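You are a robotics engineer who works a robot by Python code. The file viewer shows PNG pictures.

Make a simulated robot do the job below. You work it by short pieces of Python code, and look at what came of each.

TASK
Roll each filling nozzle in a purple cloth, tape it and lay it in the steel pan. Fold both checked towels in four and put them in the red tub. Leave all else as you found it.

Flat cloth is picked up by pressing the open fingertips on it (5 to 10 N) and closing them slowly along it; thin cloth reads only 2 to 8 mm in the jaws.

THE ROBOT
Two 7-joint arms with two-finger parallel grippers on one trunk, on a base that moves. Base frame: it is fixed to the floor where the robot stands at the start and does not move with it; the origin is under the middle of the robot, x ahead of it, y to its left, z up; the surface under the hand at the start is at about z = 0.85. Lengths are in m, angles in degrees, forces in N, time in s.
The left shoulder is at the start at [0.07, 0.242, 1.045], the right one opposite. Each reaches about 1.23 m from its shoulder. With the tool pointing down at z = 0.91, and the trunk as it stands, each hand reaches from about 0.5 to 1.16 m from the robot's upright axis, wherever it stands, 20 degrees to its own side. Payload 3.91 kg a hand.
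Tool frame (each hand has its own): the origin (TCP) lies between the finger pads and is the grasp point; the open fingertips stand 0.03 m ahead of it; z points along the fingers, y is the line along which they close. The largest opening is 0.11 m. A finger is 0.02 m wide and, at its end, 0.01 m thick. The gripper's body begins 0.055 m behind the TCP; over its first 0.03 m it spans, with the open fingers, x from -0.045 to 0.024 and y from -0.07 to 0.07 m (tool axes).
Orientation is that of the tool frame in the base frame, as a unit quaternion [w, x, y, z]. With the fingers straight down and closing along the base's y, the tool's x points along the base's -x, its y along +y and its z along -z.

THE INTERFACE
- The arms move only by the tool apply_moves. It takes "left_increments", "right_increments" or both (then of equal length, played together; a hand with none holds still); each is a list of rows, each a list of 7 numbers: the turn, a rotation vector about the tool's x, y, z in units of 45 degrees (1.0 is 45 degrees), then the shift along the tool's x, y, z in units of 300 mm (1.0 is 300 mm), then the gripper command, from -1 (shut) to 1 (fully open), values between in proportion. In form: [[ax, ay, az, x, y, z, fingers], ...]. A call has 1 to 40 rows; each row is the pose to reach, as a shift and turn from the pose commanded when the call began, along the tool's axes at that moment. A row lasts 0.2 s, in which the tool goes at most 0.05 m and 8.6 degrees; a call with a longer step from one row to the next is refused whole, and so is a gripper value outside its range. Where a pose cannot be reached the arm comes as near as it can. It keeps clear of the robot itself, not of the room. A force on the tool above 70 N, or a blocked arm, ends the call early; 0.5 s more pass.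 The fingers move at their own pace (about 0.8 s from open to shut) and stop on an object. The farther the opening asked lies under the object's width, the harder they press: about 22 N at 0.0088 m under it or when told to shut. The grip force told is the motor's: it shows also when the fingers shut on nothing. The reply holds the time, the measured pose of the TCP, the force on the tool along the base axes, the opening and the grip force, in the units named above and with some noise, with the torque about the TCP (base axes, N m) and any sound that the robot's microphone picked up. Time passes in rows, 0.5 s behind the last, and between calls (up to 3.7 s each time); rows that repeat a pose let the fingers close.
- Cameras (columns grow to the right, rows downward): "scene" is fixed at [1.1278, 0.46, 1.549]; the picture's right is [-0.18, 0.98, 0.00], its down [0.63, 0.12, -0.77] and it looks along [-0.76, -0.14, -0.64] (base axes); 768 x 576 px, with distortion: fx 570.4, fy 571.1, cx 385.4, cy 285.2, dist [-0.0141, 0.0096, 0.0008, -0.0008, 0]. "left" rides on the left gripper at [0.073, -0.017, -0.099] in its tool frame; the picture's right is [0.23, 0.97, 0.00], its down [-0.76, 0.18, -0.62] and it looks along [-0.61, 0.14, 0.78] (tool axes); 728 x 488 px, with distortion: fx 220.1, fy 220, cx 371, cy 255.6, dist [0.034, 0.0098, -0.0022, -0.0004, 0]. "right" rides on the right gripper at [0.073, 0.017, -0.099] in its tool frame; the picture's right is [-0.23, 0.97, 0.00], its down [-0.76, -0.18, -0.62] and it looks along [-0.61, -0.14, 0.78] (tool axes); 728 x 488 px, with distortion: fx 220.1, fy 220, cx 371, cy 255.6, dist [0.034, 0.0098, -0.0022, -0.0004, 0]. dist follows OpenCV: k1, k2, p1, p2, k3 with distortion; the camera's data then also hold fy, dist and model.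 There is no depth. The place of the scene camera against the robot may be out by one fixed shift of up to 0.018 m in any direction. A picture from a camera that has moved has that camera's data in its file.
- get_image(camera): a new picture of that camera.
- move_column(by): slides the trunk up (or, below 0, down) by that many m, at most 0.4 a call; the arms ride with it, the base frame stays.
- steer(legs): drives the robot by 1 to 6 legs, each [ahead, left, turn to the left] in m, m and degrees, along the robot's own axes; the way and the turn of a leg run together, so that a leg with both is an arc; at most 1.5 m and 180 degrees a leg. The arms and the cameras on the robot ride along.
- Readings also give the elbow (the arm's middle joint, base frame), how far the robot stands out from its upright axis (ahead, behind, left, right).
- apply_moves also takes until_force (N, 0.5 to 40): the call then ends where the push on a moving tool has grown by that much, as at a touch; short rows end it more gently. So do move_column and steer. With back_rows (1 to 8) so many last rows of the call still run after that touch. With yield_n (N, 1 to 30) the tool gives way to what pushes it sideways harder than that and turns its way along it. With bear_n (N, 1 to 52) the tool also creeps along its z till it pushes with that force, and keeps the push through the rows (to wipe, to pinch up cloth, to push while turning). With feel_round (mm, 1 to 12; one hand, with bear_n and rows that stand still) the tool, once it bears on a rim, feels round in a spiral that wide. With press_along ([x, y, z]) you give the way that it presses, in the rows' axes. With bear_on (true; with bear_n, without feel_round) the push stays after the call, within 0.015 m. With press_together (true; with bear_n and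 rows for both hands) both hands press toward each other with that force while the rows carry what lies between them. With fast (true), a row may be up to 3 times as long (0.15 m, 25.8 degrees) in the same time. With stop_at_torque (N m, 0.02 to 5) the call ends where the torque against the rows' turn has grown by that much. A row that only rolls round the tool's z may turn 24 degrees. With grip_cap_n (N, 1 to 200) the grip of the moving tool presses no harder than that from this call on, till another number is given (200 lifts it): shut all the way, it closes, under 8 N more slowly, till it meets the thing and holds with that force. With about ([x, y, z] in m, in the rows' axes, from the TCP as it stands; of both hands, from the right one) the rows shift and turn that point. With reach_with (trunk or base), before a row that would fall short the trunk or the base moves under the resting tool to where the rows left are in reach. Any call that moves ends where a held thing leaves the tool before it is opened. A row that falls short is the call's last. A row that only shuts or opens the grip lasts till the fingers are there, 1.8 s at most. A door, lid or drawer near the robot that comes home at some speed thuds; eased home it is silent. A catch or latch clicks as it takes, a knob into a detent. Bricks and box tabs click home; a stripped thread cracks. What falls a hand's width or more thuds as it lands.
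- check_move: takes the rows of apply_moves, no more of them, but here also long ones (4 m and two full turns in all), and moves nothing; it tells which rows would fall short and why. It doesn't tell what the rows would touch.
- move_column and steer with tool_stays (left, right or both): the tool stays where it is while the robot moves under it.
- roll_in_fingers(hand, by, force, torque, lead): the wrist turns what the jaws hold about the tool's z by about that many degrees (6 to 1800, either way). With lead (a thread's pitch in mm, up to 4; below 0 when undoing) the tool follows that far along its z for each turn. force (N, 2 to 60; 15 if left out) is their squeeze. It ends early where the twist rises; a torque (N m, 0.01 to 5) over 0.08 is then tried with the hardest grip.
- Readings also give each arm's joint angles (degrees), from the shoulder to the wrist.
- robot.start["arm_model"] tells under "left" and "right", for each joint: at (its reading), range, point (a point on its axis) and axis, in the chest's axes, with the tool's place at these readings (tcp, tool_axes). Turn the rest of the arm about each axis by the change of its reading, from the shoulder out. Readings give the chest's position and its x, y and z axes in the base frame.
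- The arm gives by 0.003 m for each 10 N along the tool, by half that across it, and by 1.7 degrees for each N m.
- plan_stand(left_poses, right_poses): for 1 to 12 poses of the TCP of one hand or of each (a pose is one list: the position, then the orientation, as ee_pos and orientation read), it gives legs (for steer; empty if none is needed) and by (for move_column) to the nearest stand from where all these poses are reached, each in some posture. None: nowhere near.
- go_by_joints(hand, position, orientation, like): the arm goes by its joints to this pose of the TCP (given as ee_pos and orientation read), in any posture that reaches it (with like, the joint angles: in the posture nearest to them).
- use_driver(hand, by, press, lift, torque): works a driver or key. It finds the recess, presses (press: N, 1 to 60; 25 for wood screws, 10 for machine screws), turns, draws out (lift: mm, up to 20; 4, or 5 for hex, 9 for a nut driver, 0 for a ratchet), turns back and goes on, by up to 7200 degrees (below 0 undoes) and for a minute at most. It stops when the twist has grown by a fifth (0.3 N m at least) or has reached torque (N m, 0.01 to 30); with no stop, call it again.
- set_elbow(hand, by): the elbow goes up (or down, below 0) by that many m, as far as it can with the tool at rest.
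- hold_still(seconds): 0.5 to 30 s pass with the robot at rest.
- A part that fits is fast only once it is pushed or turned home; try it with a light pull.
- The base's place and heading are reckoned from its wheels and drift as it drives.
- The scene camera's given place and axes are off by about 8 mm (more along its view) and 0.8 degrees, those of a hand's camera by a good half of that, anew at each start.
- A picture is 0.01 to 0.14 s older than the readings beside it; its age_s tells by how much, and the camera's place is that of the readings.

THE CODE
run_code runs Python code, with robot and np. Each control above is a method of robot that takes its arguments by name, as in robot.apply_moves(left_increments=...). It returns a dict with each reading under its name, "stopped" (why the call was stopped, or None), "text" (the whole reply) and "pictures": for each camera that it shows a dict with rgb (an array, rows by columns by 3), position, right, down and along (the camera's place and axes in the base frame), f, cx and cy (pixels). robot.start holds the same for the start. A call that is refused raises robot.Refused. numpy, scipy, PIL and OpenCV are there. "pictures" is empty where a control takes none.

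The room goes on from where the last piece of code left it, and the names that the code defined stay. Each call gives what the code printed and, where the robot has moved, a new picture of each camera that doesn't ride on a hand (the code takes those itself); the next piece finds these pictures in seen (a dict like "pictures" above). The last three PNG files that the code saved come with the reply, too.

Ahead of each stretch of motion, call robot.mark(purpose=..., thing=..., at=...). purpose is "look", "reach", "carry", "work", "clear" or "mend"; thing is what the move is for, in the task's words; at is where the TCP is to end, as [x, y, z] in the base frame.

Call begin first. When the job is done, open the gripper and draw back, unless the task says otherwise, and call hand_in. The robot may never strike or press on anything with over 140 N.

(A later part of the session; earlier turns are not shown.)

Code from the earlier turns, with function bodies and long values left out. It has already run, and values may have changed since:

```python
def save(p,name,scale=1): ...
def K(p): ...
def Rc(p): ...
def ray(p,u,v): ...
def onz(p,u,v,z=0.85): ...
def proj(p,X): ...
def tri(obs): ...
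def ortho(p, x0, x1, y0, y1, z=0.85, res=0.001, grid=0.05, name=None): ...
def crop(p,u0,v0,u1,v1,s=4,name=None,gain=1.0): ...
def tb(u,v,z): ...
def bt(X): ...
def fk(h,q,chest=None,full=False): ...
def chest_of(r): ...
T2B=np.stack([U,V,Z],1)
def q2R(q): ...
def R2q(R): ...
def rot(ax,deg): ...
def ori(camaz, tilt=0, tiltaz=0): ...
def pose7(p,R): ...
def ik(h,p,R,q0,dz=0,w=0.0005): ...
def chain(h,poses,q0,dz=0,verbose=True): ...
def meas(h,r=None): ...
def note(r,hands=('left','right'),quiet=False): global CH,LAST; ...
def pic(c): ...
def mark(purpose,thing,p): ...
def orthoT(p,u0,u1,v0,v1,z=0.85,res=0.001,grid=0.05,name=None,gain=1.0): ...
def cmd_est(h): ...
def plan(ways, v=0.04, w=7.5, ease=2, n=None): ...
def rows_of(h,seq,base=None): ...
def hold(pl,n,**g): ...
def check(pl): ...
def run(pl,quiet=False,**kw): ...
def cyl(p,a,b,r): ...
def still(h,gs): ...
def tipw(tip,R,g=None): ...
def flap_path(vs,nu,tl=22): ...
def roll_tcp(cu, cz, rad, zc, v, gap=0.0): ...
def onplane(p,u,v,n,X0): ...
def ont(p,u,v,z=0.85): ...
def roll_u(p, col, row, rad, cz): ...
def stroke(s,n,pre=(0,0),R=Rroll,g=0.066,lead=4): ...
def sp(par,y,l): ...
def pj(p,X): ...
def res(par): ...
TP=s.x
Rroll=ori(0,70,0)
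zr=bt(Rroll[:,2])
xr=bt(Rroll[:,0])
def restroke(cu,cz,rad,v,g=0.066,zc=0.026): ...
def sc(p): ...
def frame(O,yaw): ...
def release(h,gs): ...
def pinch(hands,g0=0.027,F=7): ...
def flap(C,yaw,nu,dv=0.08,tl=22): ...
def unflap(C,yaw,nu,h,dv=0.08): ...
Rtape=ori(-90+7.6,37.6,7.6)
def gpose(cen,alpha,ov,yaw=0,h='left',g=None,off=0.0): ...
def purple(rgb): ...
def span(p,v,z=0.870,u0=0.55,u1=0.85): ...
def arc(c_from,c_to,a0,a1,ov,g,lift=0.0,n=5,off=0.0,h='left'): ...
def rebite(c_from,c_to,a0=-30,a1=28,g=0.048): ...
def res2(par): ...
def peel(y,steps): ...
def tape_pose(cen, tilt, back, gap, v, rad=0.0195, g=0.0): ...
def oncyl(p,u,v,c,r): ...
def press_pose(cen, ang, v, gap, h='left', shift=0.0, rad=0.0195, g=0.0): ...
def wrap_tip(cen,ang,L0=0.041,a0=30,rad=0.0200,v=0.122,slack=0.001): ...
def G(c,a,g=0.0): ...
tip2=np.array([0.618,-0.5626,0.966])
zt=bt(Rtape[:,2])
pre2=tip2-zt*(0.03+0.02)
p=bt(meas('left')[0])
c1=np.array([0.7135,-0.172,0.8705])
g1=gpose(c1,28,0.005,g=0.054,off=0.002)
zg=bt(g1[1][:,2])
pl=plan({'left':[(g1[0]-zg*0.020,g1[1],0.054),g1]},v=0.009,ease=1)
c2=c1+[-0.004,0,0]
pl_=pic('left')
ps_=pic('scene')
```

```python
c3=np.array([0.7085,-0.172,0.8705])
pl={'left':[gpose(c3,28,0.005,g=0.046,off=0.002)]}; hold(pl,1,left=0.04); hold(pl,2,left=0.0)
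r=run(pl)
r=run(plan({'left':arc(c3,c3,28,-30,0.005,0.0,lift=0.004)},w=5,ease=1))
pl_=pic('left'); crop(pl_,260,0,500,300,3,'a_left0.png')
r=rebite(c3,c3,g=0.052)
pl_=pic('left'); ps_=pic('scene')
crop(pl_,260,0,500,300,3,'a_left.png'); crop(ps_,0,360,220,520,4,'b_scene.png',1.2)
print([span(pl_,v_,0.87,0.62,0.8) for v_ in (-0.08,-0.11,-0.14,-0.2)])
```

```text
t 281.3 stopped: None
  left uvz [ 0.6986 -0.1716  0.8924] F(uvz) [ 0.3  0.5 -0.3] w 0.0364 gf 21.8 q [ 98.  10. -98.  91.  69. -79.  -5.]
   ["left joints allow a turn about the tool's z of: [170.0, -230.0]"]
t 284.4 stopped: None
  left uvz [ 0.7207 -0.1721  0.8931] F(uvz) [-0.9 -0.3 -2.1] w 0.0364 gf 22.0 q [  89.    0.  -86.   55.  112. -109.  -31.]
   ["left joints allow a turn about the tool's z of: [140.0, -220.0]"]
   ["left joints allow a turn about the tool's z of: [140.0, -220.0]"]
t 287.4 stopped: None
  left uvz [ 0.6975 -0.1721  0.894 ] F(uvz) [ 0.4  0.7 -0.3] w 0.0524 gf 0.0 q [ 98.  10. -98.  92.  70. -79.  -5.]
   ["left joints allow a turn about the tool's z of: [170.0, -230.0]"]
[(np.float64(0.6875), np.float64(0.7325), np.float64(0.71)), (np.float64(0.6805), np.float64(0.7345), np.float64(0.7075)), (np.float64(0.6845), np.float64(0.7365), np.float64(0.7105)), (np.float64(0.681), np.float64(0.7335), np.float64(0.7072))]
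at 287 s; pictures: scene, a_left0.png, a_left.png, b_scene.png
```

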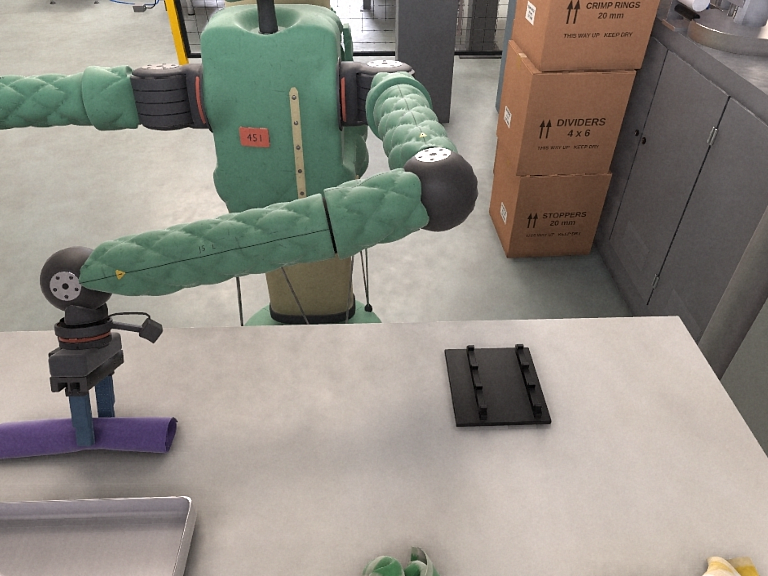

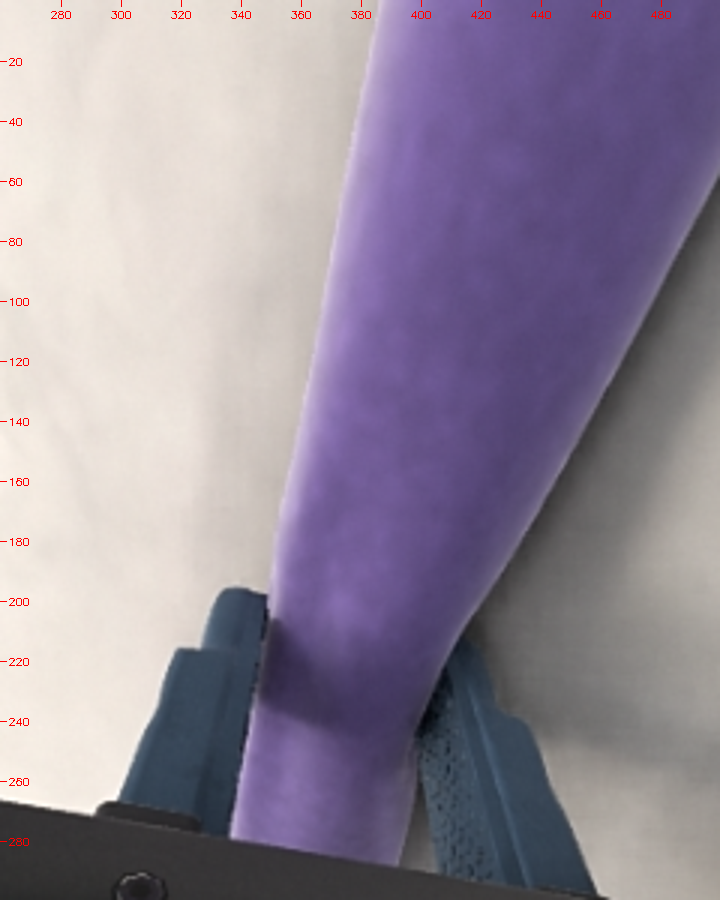

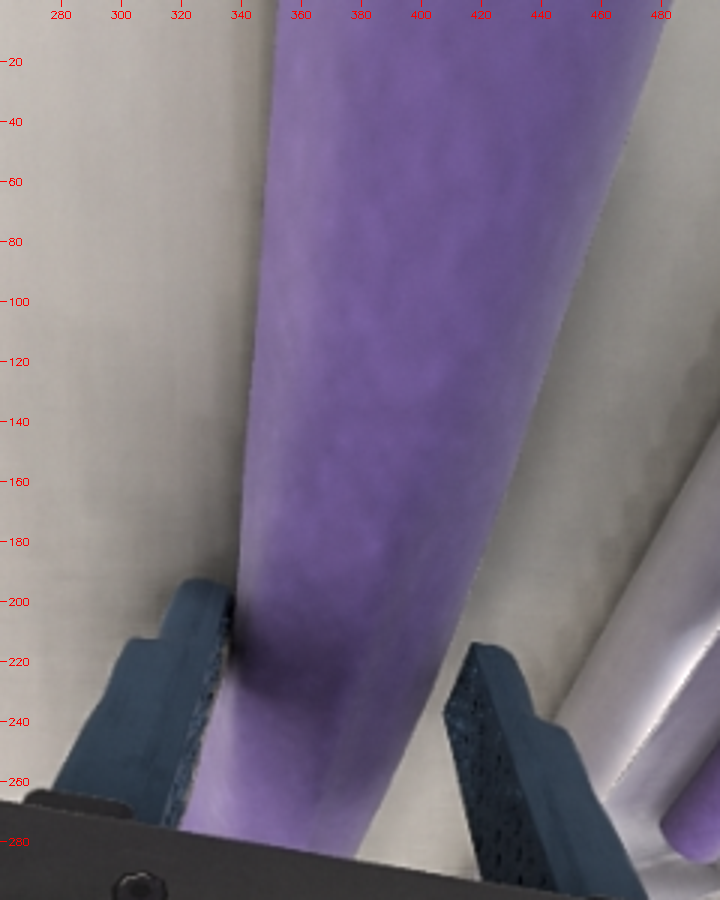

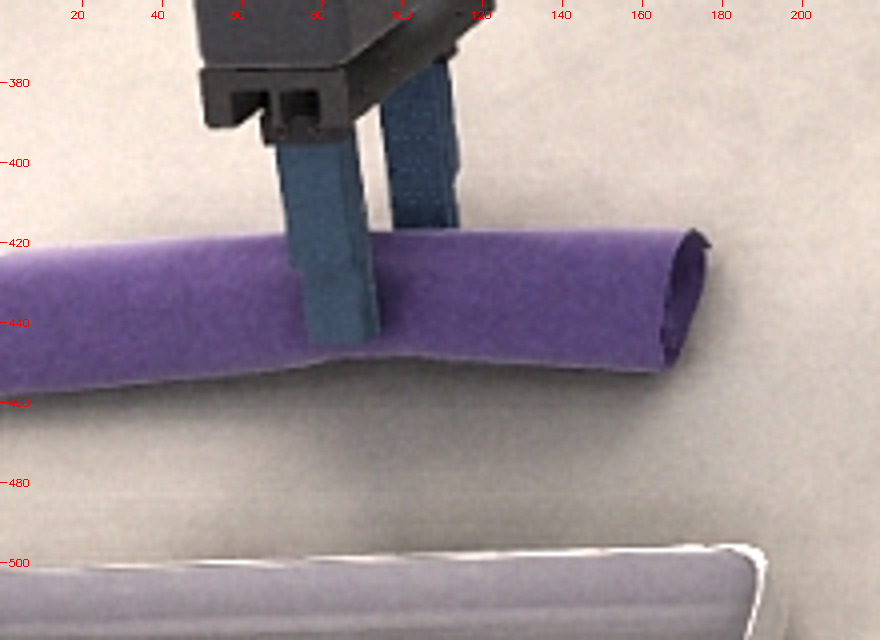

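```python
def onv(p,col,row,v):
    o=bt(p['position']); d=bt(ray(p,col,row)); return o+d*(v-o[1])/d[1]
s_=sc(ps_)
for v_ in (-0.062,-0.066,-0.07):
    print(v_,[np.round(onv(s_,c_,r_,v_),4) for c_,r_ in [(177.3,421),(173.5,416.7),(165,440),(166.5,452),(176,430)]])
crop(ps_,140,400,200,470,12,'b_scene.png',1.5)
save(pl_,'a_left.png',2)
```

```text
-0.062 [array([ 0.706 , -0.062 ,  0.8847]), array([ 0.7114, -0.062 ,  0.9015]), array([ 0.7523, -0.062 ,  0.9055]), array([ 0.7599, -0.062 ,  0.8893]), array([ 0.7178, -0.062 ,  0.8799])]
-0.066 [array([ 0.6988, -0.066 ,  0.8751]), array([ 0.7042, -0.066 ,  0.8923]), array([ 0.7457, -0.066 ,  0.8962]), array([ 0.7534, -0.066 ,  0.8798]), array([ 0.7108, -0.066 ,  0.8703])]
-0.07 [array([ 0.6915, -0.07  ,  0.8656]), array([ 0.6971, -0.07  ,  0.883 ]), array([ 0.7392, -0.07  ,  0.887 ]), array([ 0.747 , -0.07  ,  0.8704]), array([ 0.7037, -0.07  ,  0.8607])]
at 287 s; pictures: b_scene.png, a_left.png
```

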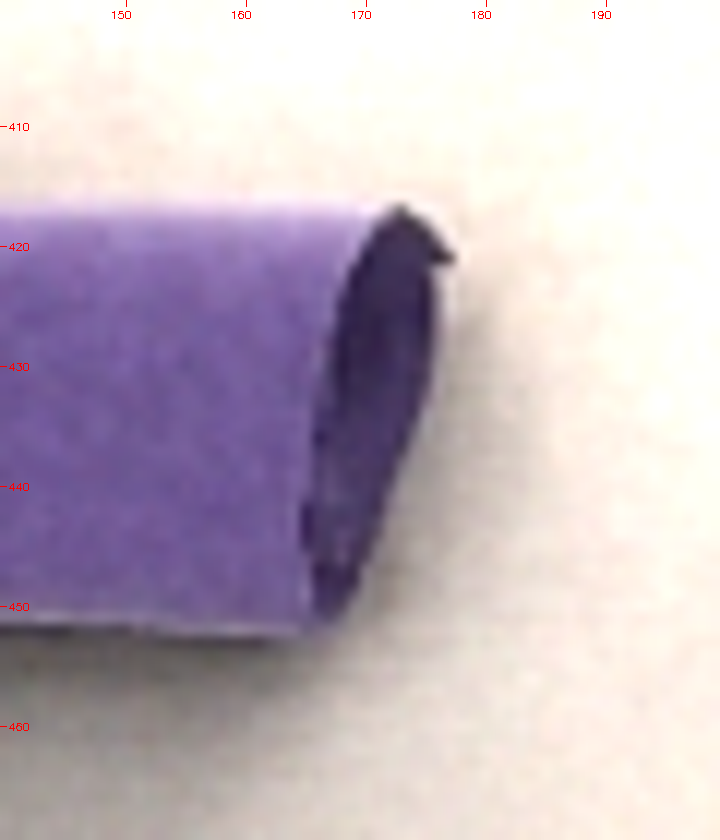

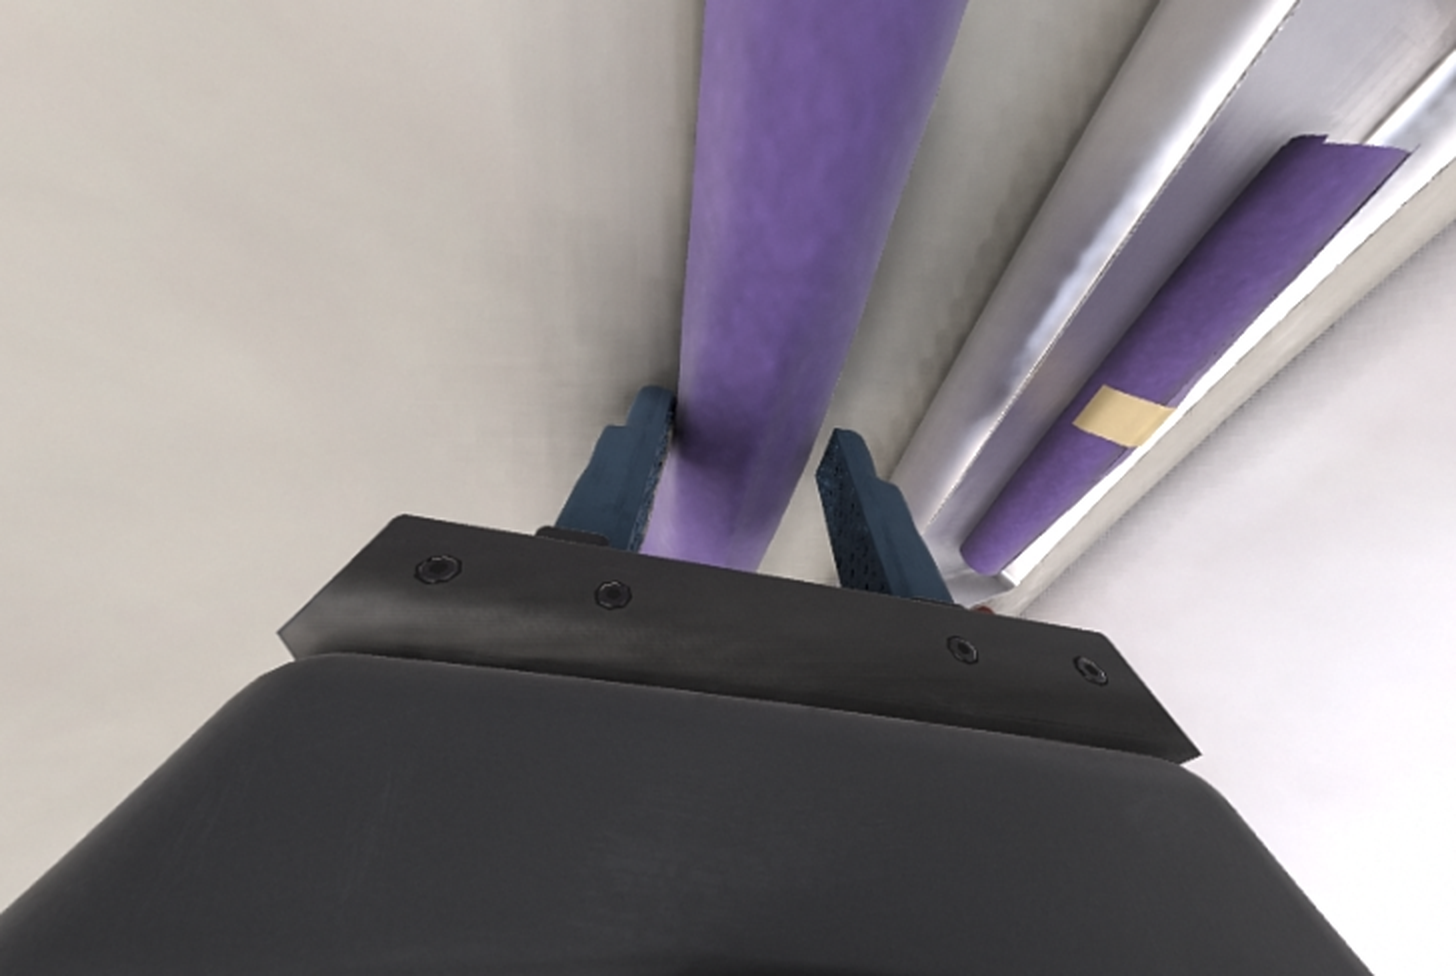

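```python
c3=np.array([0.7080,-0.172,0.8705])
pl={'left':[gpose(c3,28,0.005,g=0.046,off=0.002)]}; hold(pl,1,left=0.04); hold(pl,2,left=0.0)
r=run(pl)
r=run(plan({'left':arc(c3,c3,28,-25,0.005,0.0,lift=0.004)},w=5,ease=1))
pl_=pic('left'); ps_=pic('scene'); crop(pl_,260,0,500,300,3,'a_left0.png'); crop(ps_,100,390,220,490,8,'b_scene.png',1.3)
print([span(pl_,v_,0.87,0.62,0.8) for v_ in (-0.08,-0.11,-0.14,-0.2)])
```

```text
t 293.6 stopped: None
  left uvz [ 0.6986 -0.1715  0.8931] F(uvz) [ 0.3  0.1 -0.3] w 0.0367 gf 21.7 q [ 98.  10. -98.  91.  69. -79.  -6.]
   ["left joints allow a turn about the tool's z of: [170.0, -230.0]"]
t 296.5 stopped: None
  left uvz [ 0.7186 -0.172   0.8941] F(uvz) [-0.7 -0.7 -2.1] w 0.0367 gf 21.9 q [  91.    2.  -88.   59.  111. -104.  -30.]
   ["left joints allow a turn about the tool's z of: [140.0, -210.0]"]
[(np.float64(0.6855), np.float64(0.734), np.float64(0.7097)), (np.float64(0.6855), np.float64(0.7315), np.float64(0.7085)), (np.float64(0.6885), np.float64(0.728), np.float64(0.7082)), (np.float64(0.69), np.float64(0.7285), np.float64(0.7092))]
at 297 s; pictures: scene, a_left0.png, b_scene.png
```

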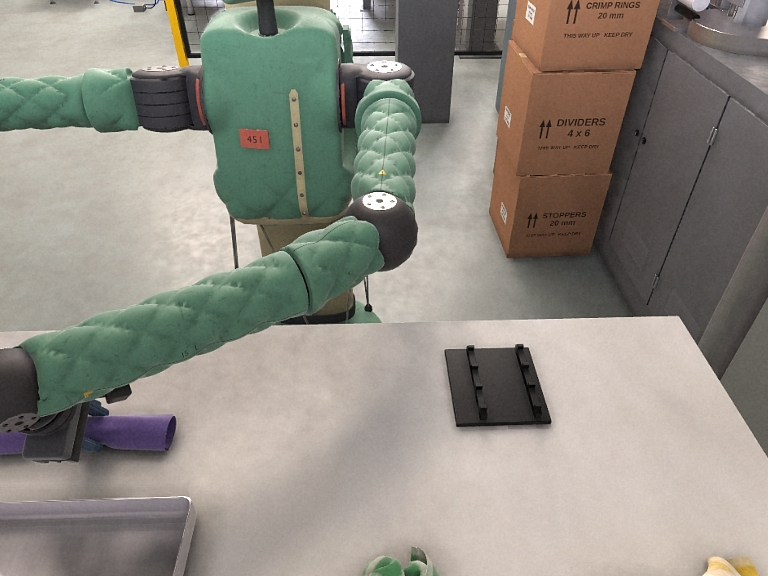

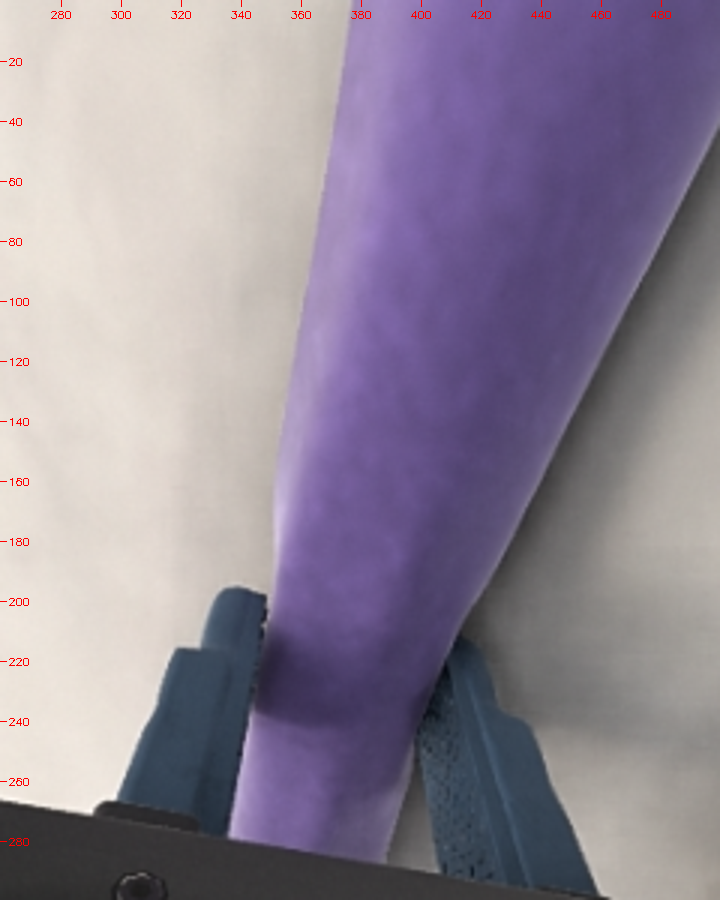

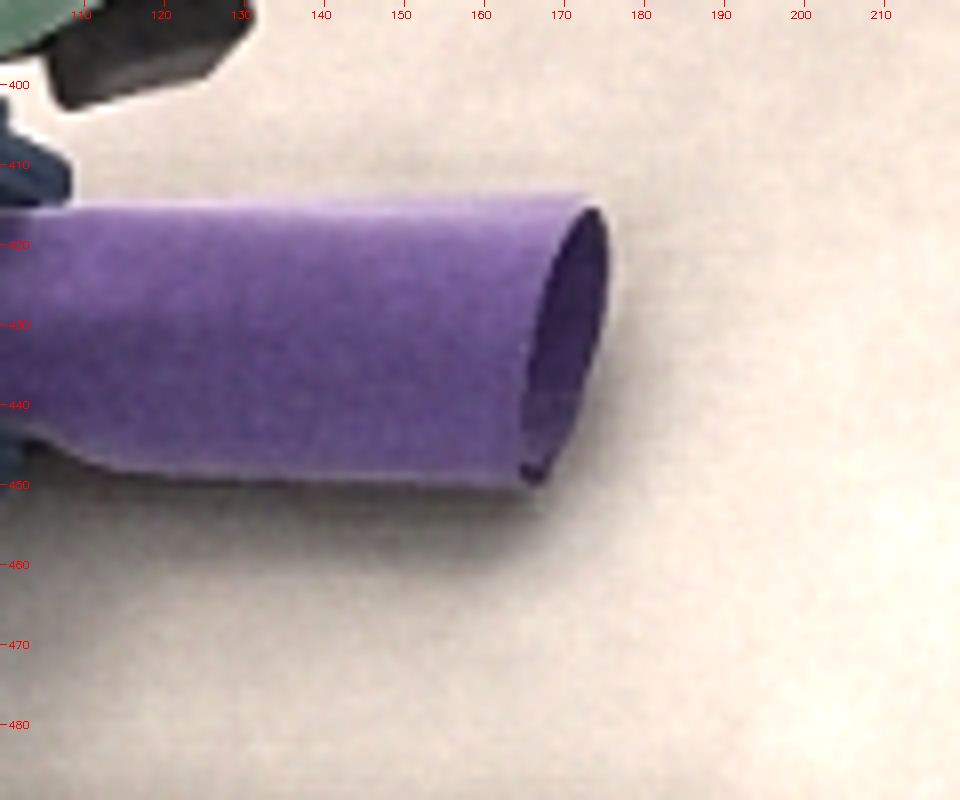

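```python
c4=np.array([0.7080,-0.132,0.8705])
r=rebite(c3,c4,a0=-25,g=0.053)
pl_=pic('left'); crop(pl_,260,0,500,300,3,'a_left0.png')
print([span(pl_,v_,0.87,0.62,0.8) for v_ in (-0.08,-0.11,-0.14,-0.17)])
ps_=pic('scene'); crop(ps_,0,360,220,520,4,'b_scene.png',1.2)
```

```text
["left joints allow a turn about the tool's z of: [140.0, -210.0]"]
t 299.2 stopped: None
  left uvz [ 0.6978 -0.1323  0.8943] F(uvz) [ 0.3  0.4 -0.2] w 0.0526 gf 0.1 q [ 99.  14. -99.  95.  70. -78.  -6.]
   ["left joints allow a turn about the tool's z of: [170.0, -220.0]"]
[(np.float64(0.685), np.float64(0.731), np.float64(0.708)), (np.float64(0.685), np.float64(0.7285), np.float64(0.7067)), (np.float64(0.683), np.float64(0.731), np.float64(0.707)), (np.float64(0.6825), np.float64(0.732), np.float64(0.7072))]
at 299 s; pictures: scene, a_left0.png, b_scene.png
```

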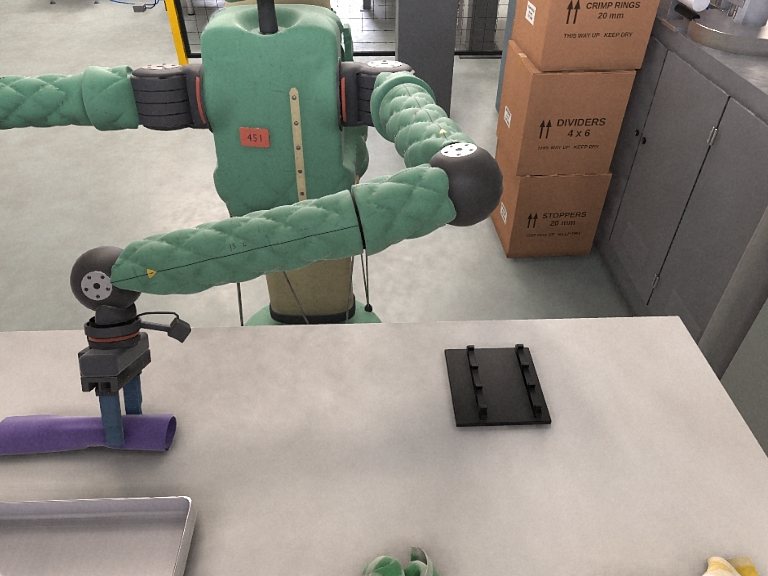

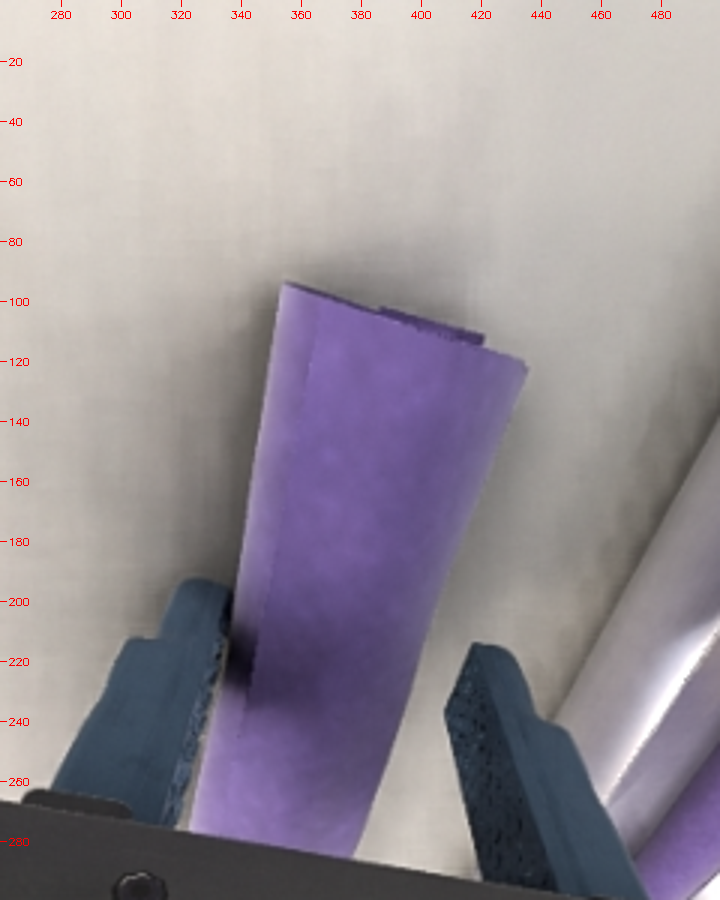

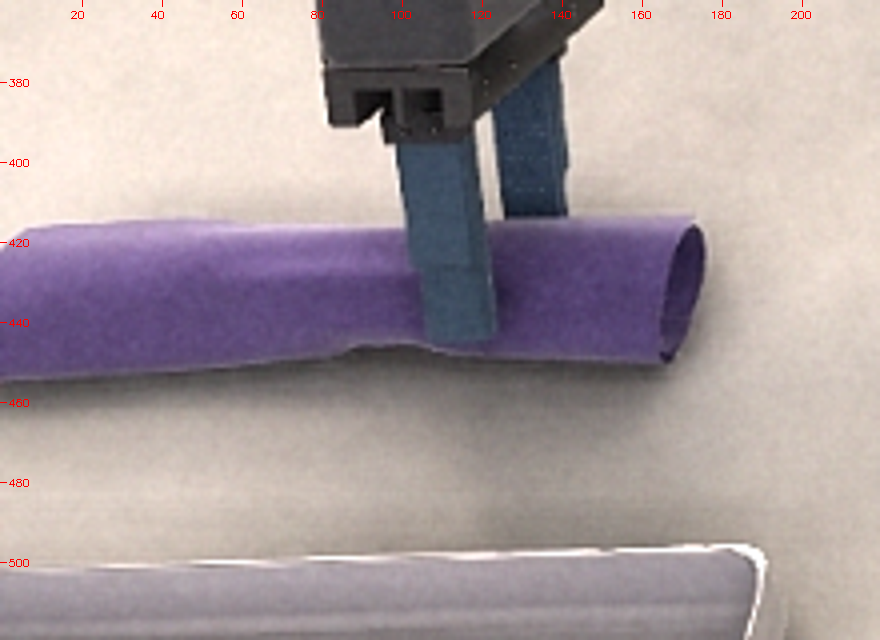

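```python
c5=np.array([0.7070,-0.132,0.8705])
print([oncyl(pl_,c_,r_,c5,0.021) for c_,r_ in [(365,110),(355,170),(344,220),(339,245)]])
pl={'left':[gpose(c5,28,0.005,g=0.046,off=0.002)]}; hold(pl,1,left=0.04); hold(pl,2,left=0.0)
r=run(pl)
grip2=tip2-zt*0.0245
mark('reach','tape strip 2',T2B@grip2)
la=arc(c5,c5,28,-13,0.005,0.0,lift=0.003)
ra=[(pre2+(grip2-pre2)*s,Rtape,0.026-0.010*s) for s in np.linspace(0,1,6)[1:]]
r=run(plan({'left':la,'right':ra},w=5,ease=1))
pl_=pic('left'); pr_=pic('right'); ps_=pic('scene')
crop(pl_,260,40,500,300,3,'a_left.png'); crop(pr_,300,150,440,290,6,'b_right.png',1.3); crop(ps_,0,360,220,520,4,'b_scene.png',1.2)
```

```text
[(array([ 0.6869, -0.0694,  0.8766]), -73), (array([ 0.687 , -0.0937,  0.8768]), -73), (array([ 0.6865, -0.1227,  0.8751]), -77), (array([ 0.6864, -0.1411,  0.8744]), -79)]
t 300.6 stopped: None
  left uvz [ 0.697  -0.1319  0.8936] F(uvz) [-0.1  0.5 -0.2] w 0.0364 gf 21.3 q [ 99.  14. -99.  95.  69. -78.  -6.]
   ["left joints allow a turn about the tool's z of: [170.0, -220.0]"]
t 303.0 stopped: None
  left uvz [ 0.7127 -0.1321  0.8959] F(uvz) [0.3 0.3 3. ] w 0.0364 gf 21.9 q [ 93.   9. -90.  71. 104. -96. -26.]
  right uvz [ 0.6032 -0.5643  0.9851] F(uvz) [-0.2 -0.2  0.1] w 0.0176 gf 0.1 q [100.  86. -90. 112. -99.  63. 112.]
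   ["left joints allow a turn about the tool's z of: [140.0, -220.0]", "right joints allow a turn about the tool's z of: [60.0, -280.0]"]
at 303 s; pictures: scene, a_left.png, b_right.png, b_scene.png
```

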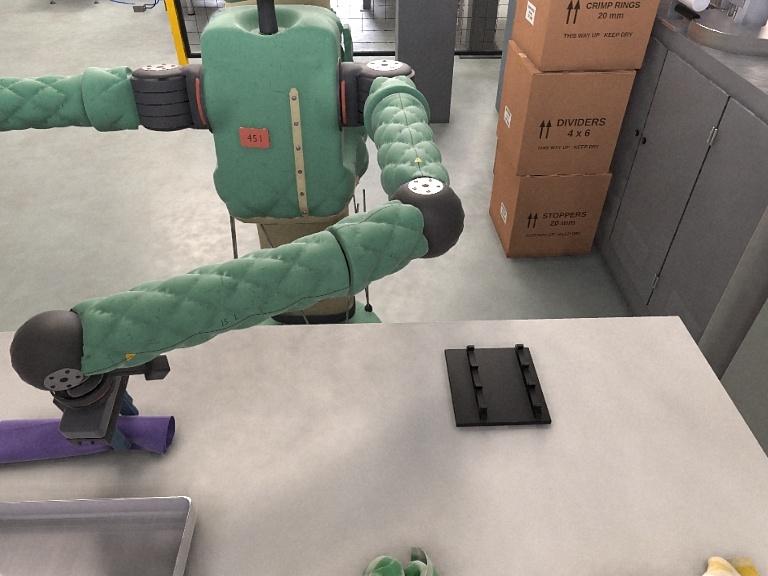

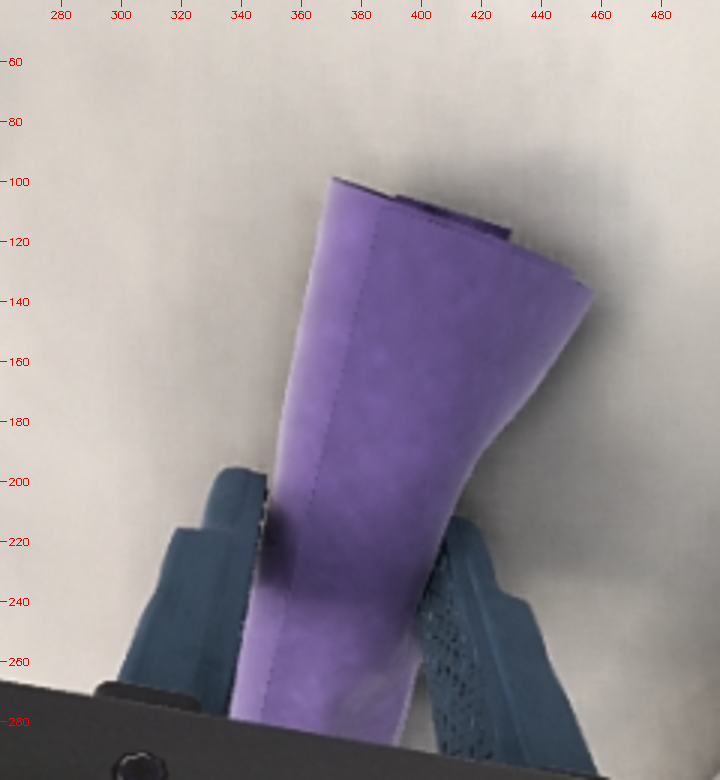

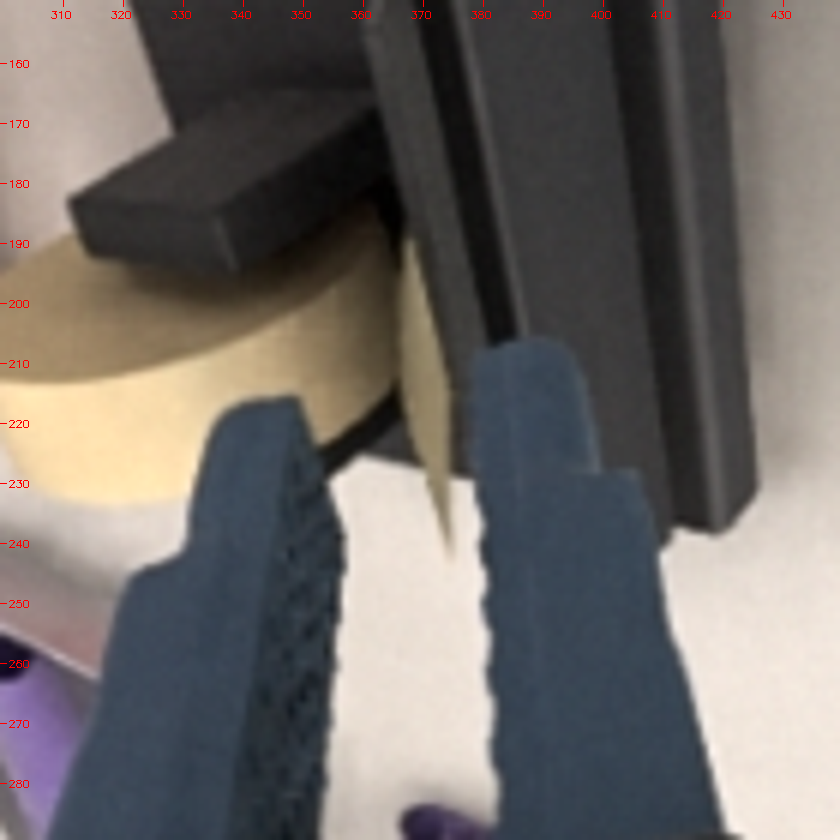

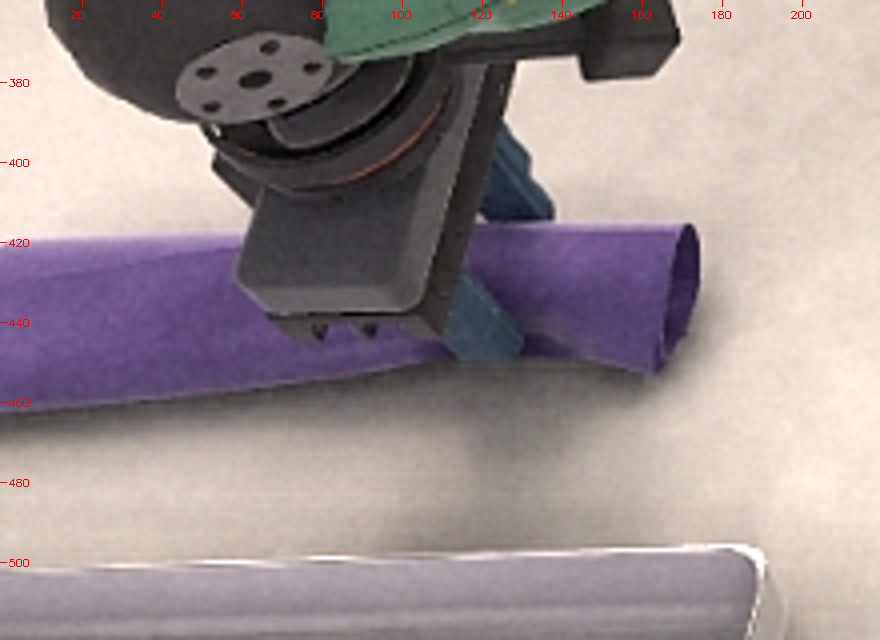

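```python
s_=sc(ps_)
print([oncyl(pl_,c_,r_,c5,0.020) for c_,r_ in [(385,115),(373,165),(361,215),(351,255),(347,277)]])
print([oncyl(s_,c_,r_,c5+[-0.003,0,0],0.020) for c_,r_ in [(5,428.3),(30,425),(55,421.5)]])
mark('work','tape strip 2',T2B@grip2)
r=run({'right':still('right',[0.008,0.0,0.0,0.0])})
y2=TP[2]-0.0018
ways=peel(y2,[(12,0.001,-0.0015),(26,0.004,-0.002),(38,0.010,-0.002),(42,0.02,-0.001),(42,0.02,0.012)])
print(np.round(peel(y2,[(0,0,-0.001)])[0][0],4), bt(meas('right')[0]))
```

```text
[(array([ 0.7011, -0.0687,  0.8896]), -17), (array([ 0.7009, -0.0886,  0.8895]), -18), (array([ 0.7006, -0.1153,  0.8894]), -19), (array([ 0.7001, -0.1441,  0.8893]), -20), (array([ 0.7008, -0.1631,  0.8895]), -18)]
[(array([ 0.7138, -0.2981,  0.8879]), 29), (array([ 0.7104, -0.2646,  0.8895]), 19), (array([ 0.7061, -0.2313,  0.8904]), 6)]
t 304.4 stopped: None
  right uvz [ 0.6034 -0.5643  0.985 ] F(uvz) [0. 0. 0.] w 0.0014 gf 22.2 q [ 100.   86.  -90.  112. -100.   63.  112.]
   ["right joints allow a turn about the tool's z of: [60.0, -280.0]"]
[ 0.6014 -0.5646  0.9855] [ 0.6034 -0.5643  0.985 ]
at 304 s; pictures: scene
```

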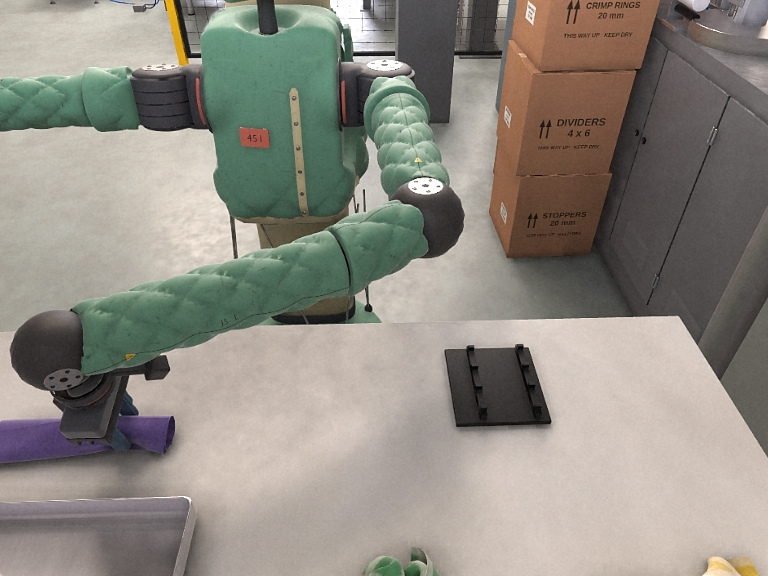

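```python
r=run(plan({'right':ways},v=0.008,w=4,ease=1))
pr_=pic('right'); crop(pr_,280,130,460,310,5,'b_right.png',1.3)
```

```text
t 307.6 stopped: None
  right uvz [ 0.6607 -0.5565  1.0175] F(uvz) [ 0.1  0.1 -0.1] w 0.0014 gf 22.5 q [105.  65. -93.  87. -83. 105. 105.]
   ["right joints allow a turn about the tool's z of: [60.0, -270.0]"]
at 308 s; pictures: scene, b_right.png
```

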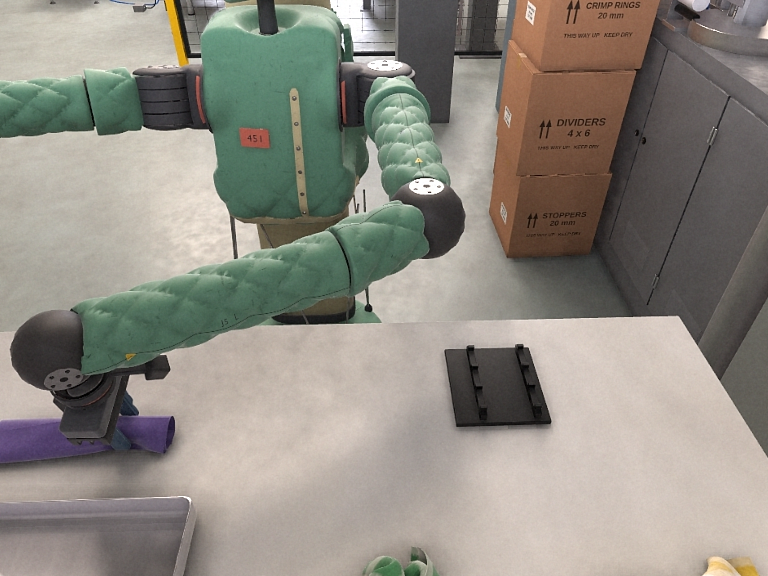

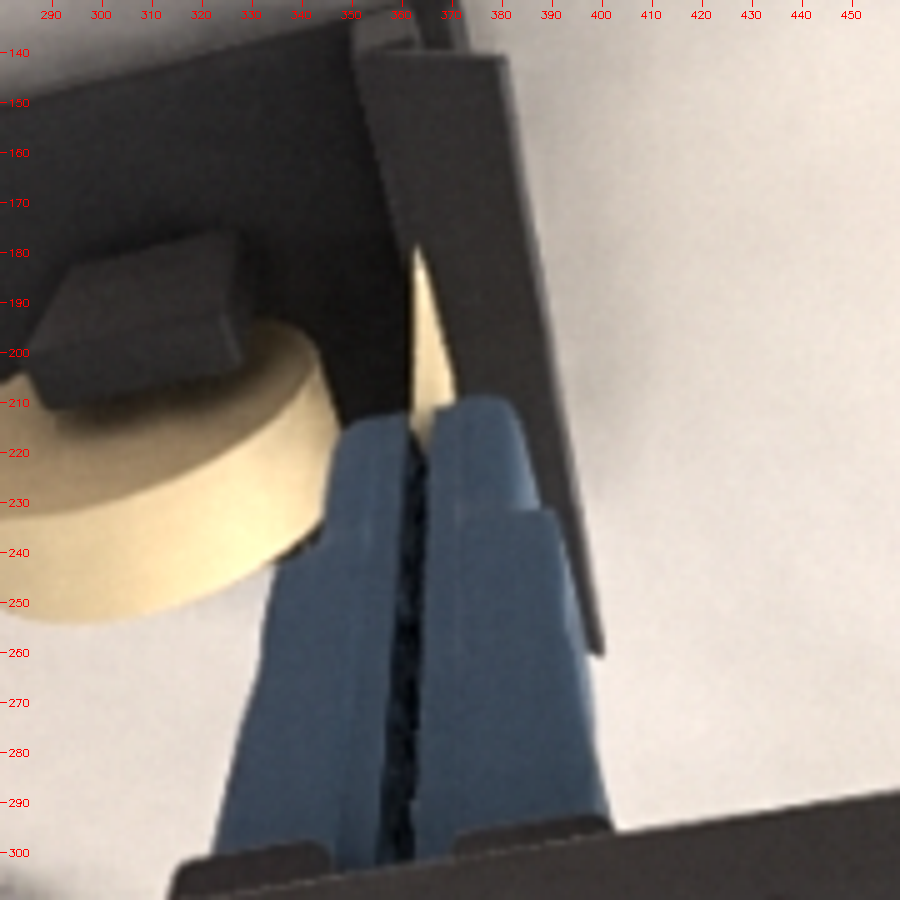

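```python
c6=np.array([0.707,-0.181,0.871])
p,R=meas('right'); p=bt(p)
tpa=tape_pose(c6,60,0.043,0.013,-0.181); tpb=tape_pose(c6,60,0.058,0.022,-0.215)
mark('carry','tape strip 2',T2B@tape_pose(c6,60,0.041,-0.002,-0.181)[0])
pl=plan({'right':[(p+[0,0.015,0.022],ori(-83,3,7),0),((0.645,-0.40,1.01),ori(-87,32,3),0),tpb,tpa]},v=[0.02,0.035,0.035,0.012],w=6.5,ease=2)
check(pl); r=run(pl)
pl_=pic('left'); pr_=pic('right'); ps_=pic('scene')
crop(pr_,260,40,500,300,3,'b_right.png',1.4); crop(pl_,300,170,440,310,6,'b_left.png',1.2); crop(ps_,0,360,220,520,4,'b_scene.png',1.2)
```

```text
17 rows; every row is in reach
t 311.4 stopped: None
  right uvz [ 0.6608 -0.181   0.9364] F(uvz) [-0.5  0.   0.3] w 0.0014 gf 21.8 q [  82.   53.  -82.  126. -151.   77.  167.]
   ["right joints allow a turn about the tool's z of: [40.0, -360.0]"]
at 311 s; pictures: scene, b_right.png, b_left.png, b_scene.png
```

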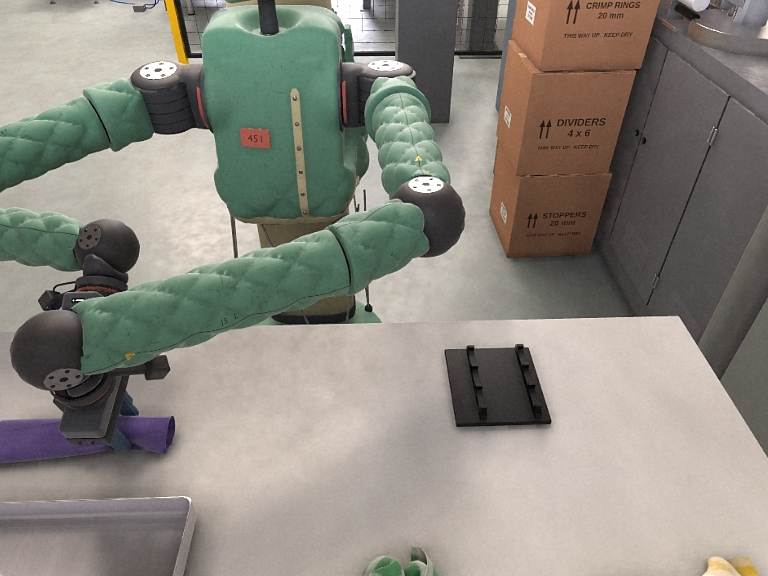

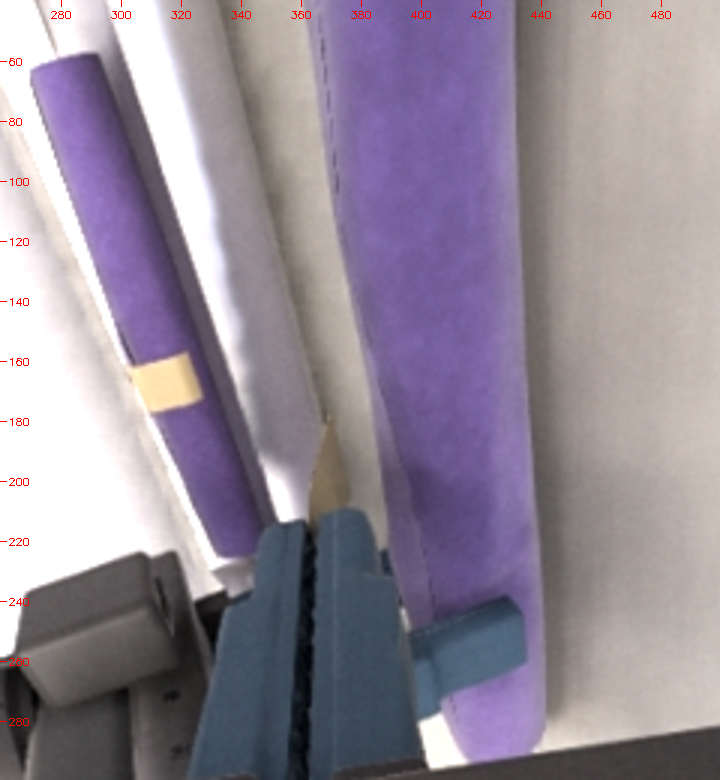

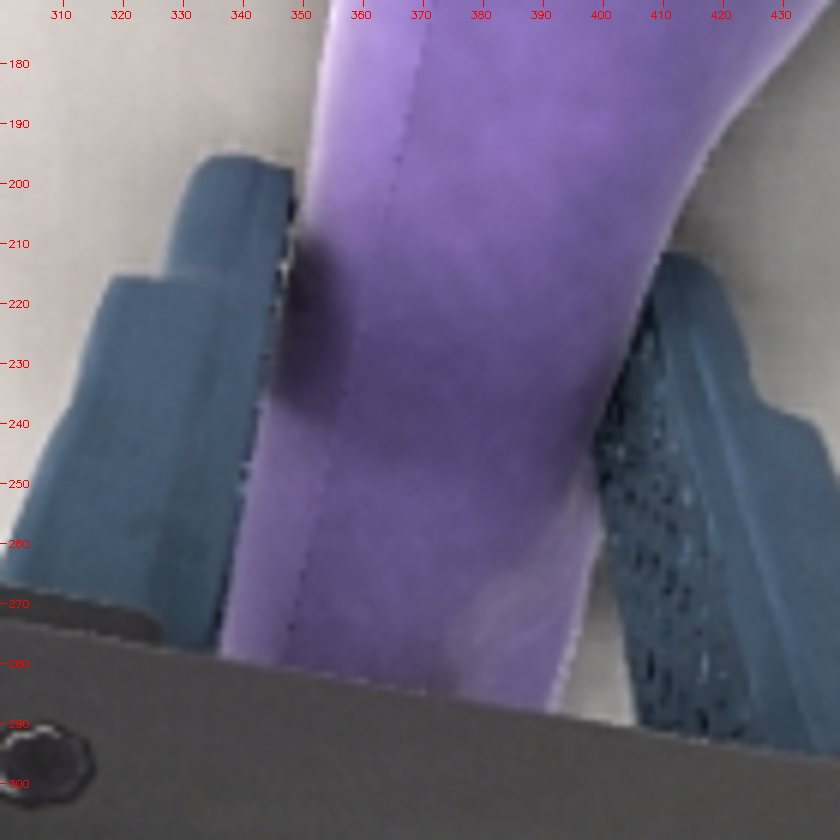

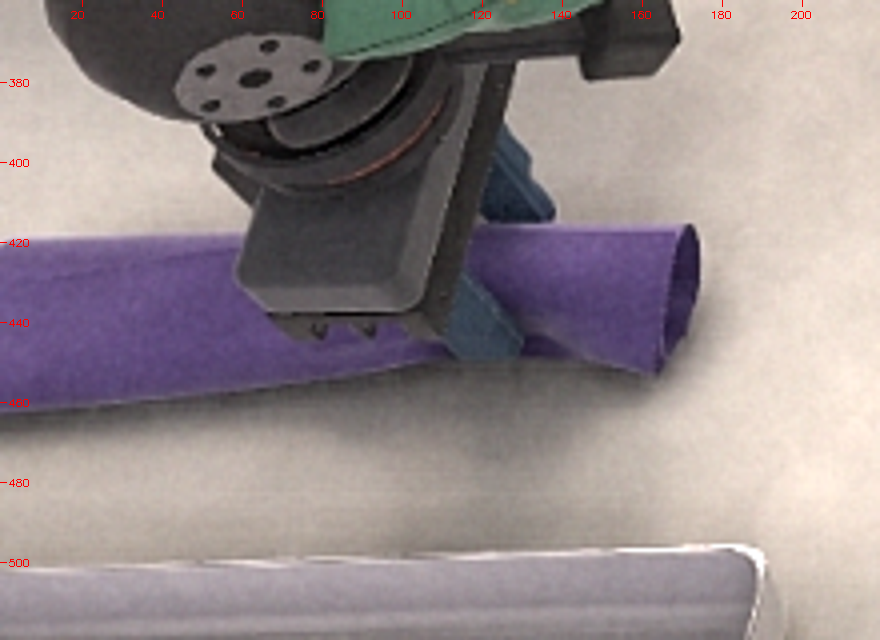

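```python
tp2=tape_pose(c6,60,0.038,-0.002,-0.181)
r=run(plan({'right':[tp2]},v=0.006,ease=1))
p0,R0=meas('left'); p0=bt(p0); zl=bt(R0[:,2])
pp=press_pose(c6,28,-0.180,0.002,shift=0.0)
mark('work','tape on roll 2',T2B@pp[0])
release('left',[0.041,0.048])
a=press_pose(c6,24,-0.153,0.017,g=0.012); b=press_pose(c6,28,-0.179,0.012)
r=run(plan({'left':[(p0-zl*0.028,R0,0.05),a,b,pp]},v=[0.014,0.014,0.012,0.006],w=6,ease=1))
pl_=pic('left'); pr_=pic('right'); ps_=pic('scene')
crop(pl_,290,60,490,310,4,'b_left.png',1.2); crop(pr_,280,40,480,290,4,'b_right.png',1.5)
print([span(pl_,v_,0.87,0.62,0.8) for v_ in (-0.10,-0.12,-0.14,-0.16)])
```

```text
t 312.5 stopped: None
  right uvz [ 0.6567 -0.1808  0.9197] F(uvz) [-0.3 -0.   0.3] w 0.0014 gf 22.0 q [  80.   53.  -83.  126. -154.   76.  168.]
   ["right joints allow a turn about the tool's z of: [30.0, -360.0]"]
   ["left joints allow a turn about the tool's z of: [140.0, -220.0]"]
t 321.4 stopped: None
  left uvz [ 0.7312 -0.1802  0.9166] F(uvz) [-0.6 -0.4  0.4] w 0.0 gf 16.2 q [  92.   -2.  -89.   52.  114. -108.  -32.]
   ["left joints allow a turn about the tool's z of: [140.0, -220.0]"]
[(np.float64(0.689), np.float64(0.731), np.float64(0.71)), (np.float64(0.6885), np.float64(0.7305), np.float64(0.7095)), (np.float64(0.6875), np.float64(0.73), np.float64(0.7087)), (np.float64(0.687), np.float64(0.734), np.float64(0.7105))]
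at 321 s; pictures: scene, b_left.png, b_right.png
```

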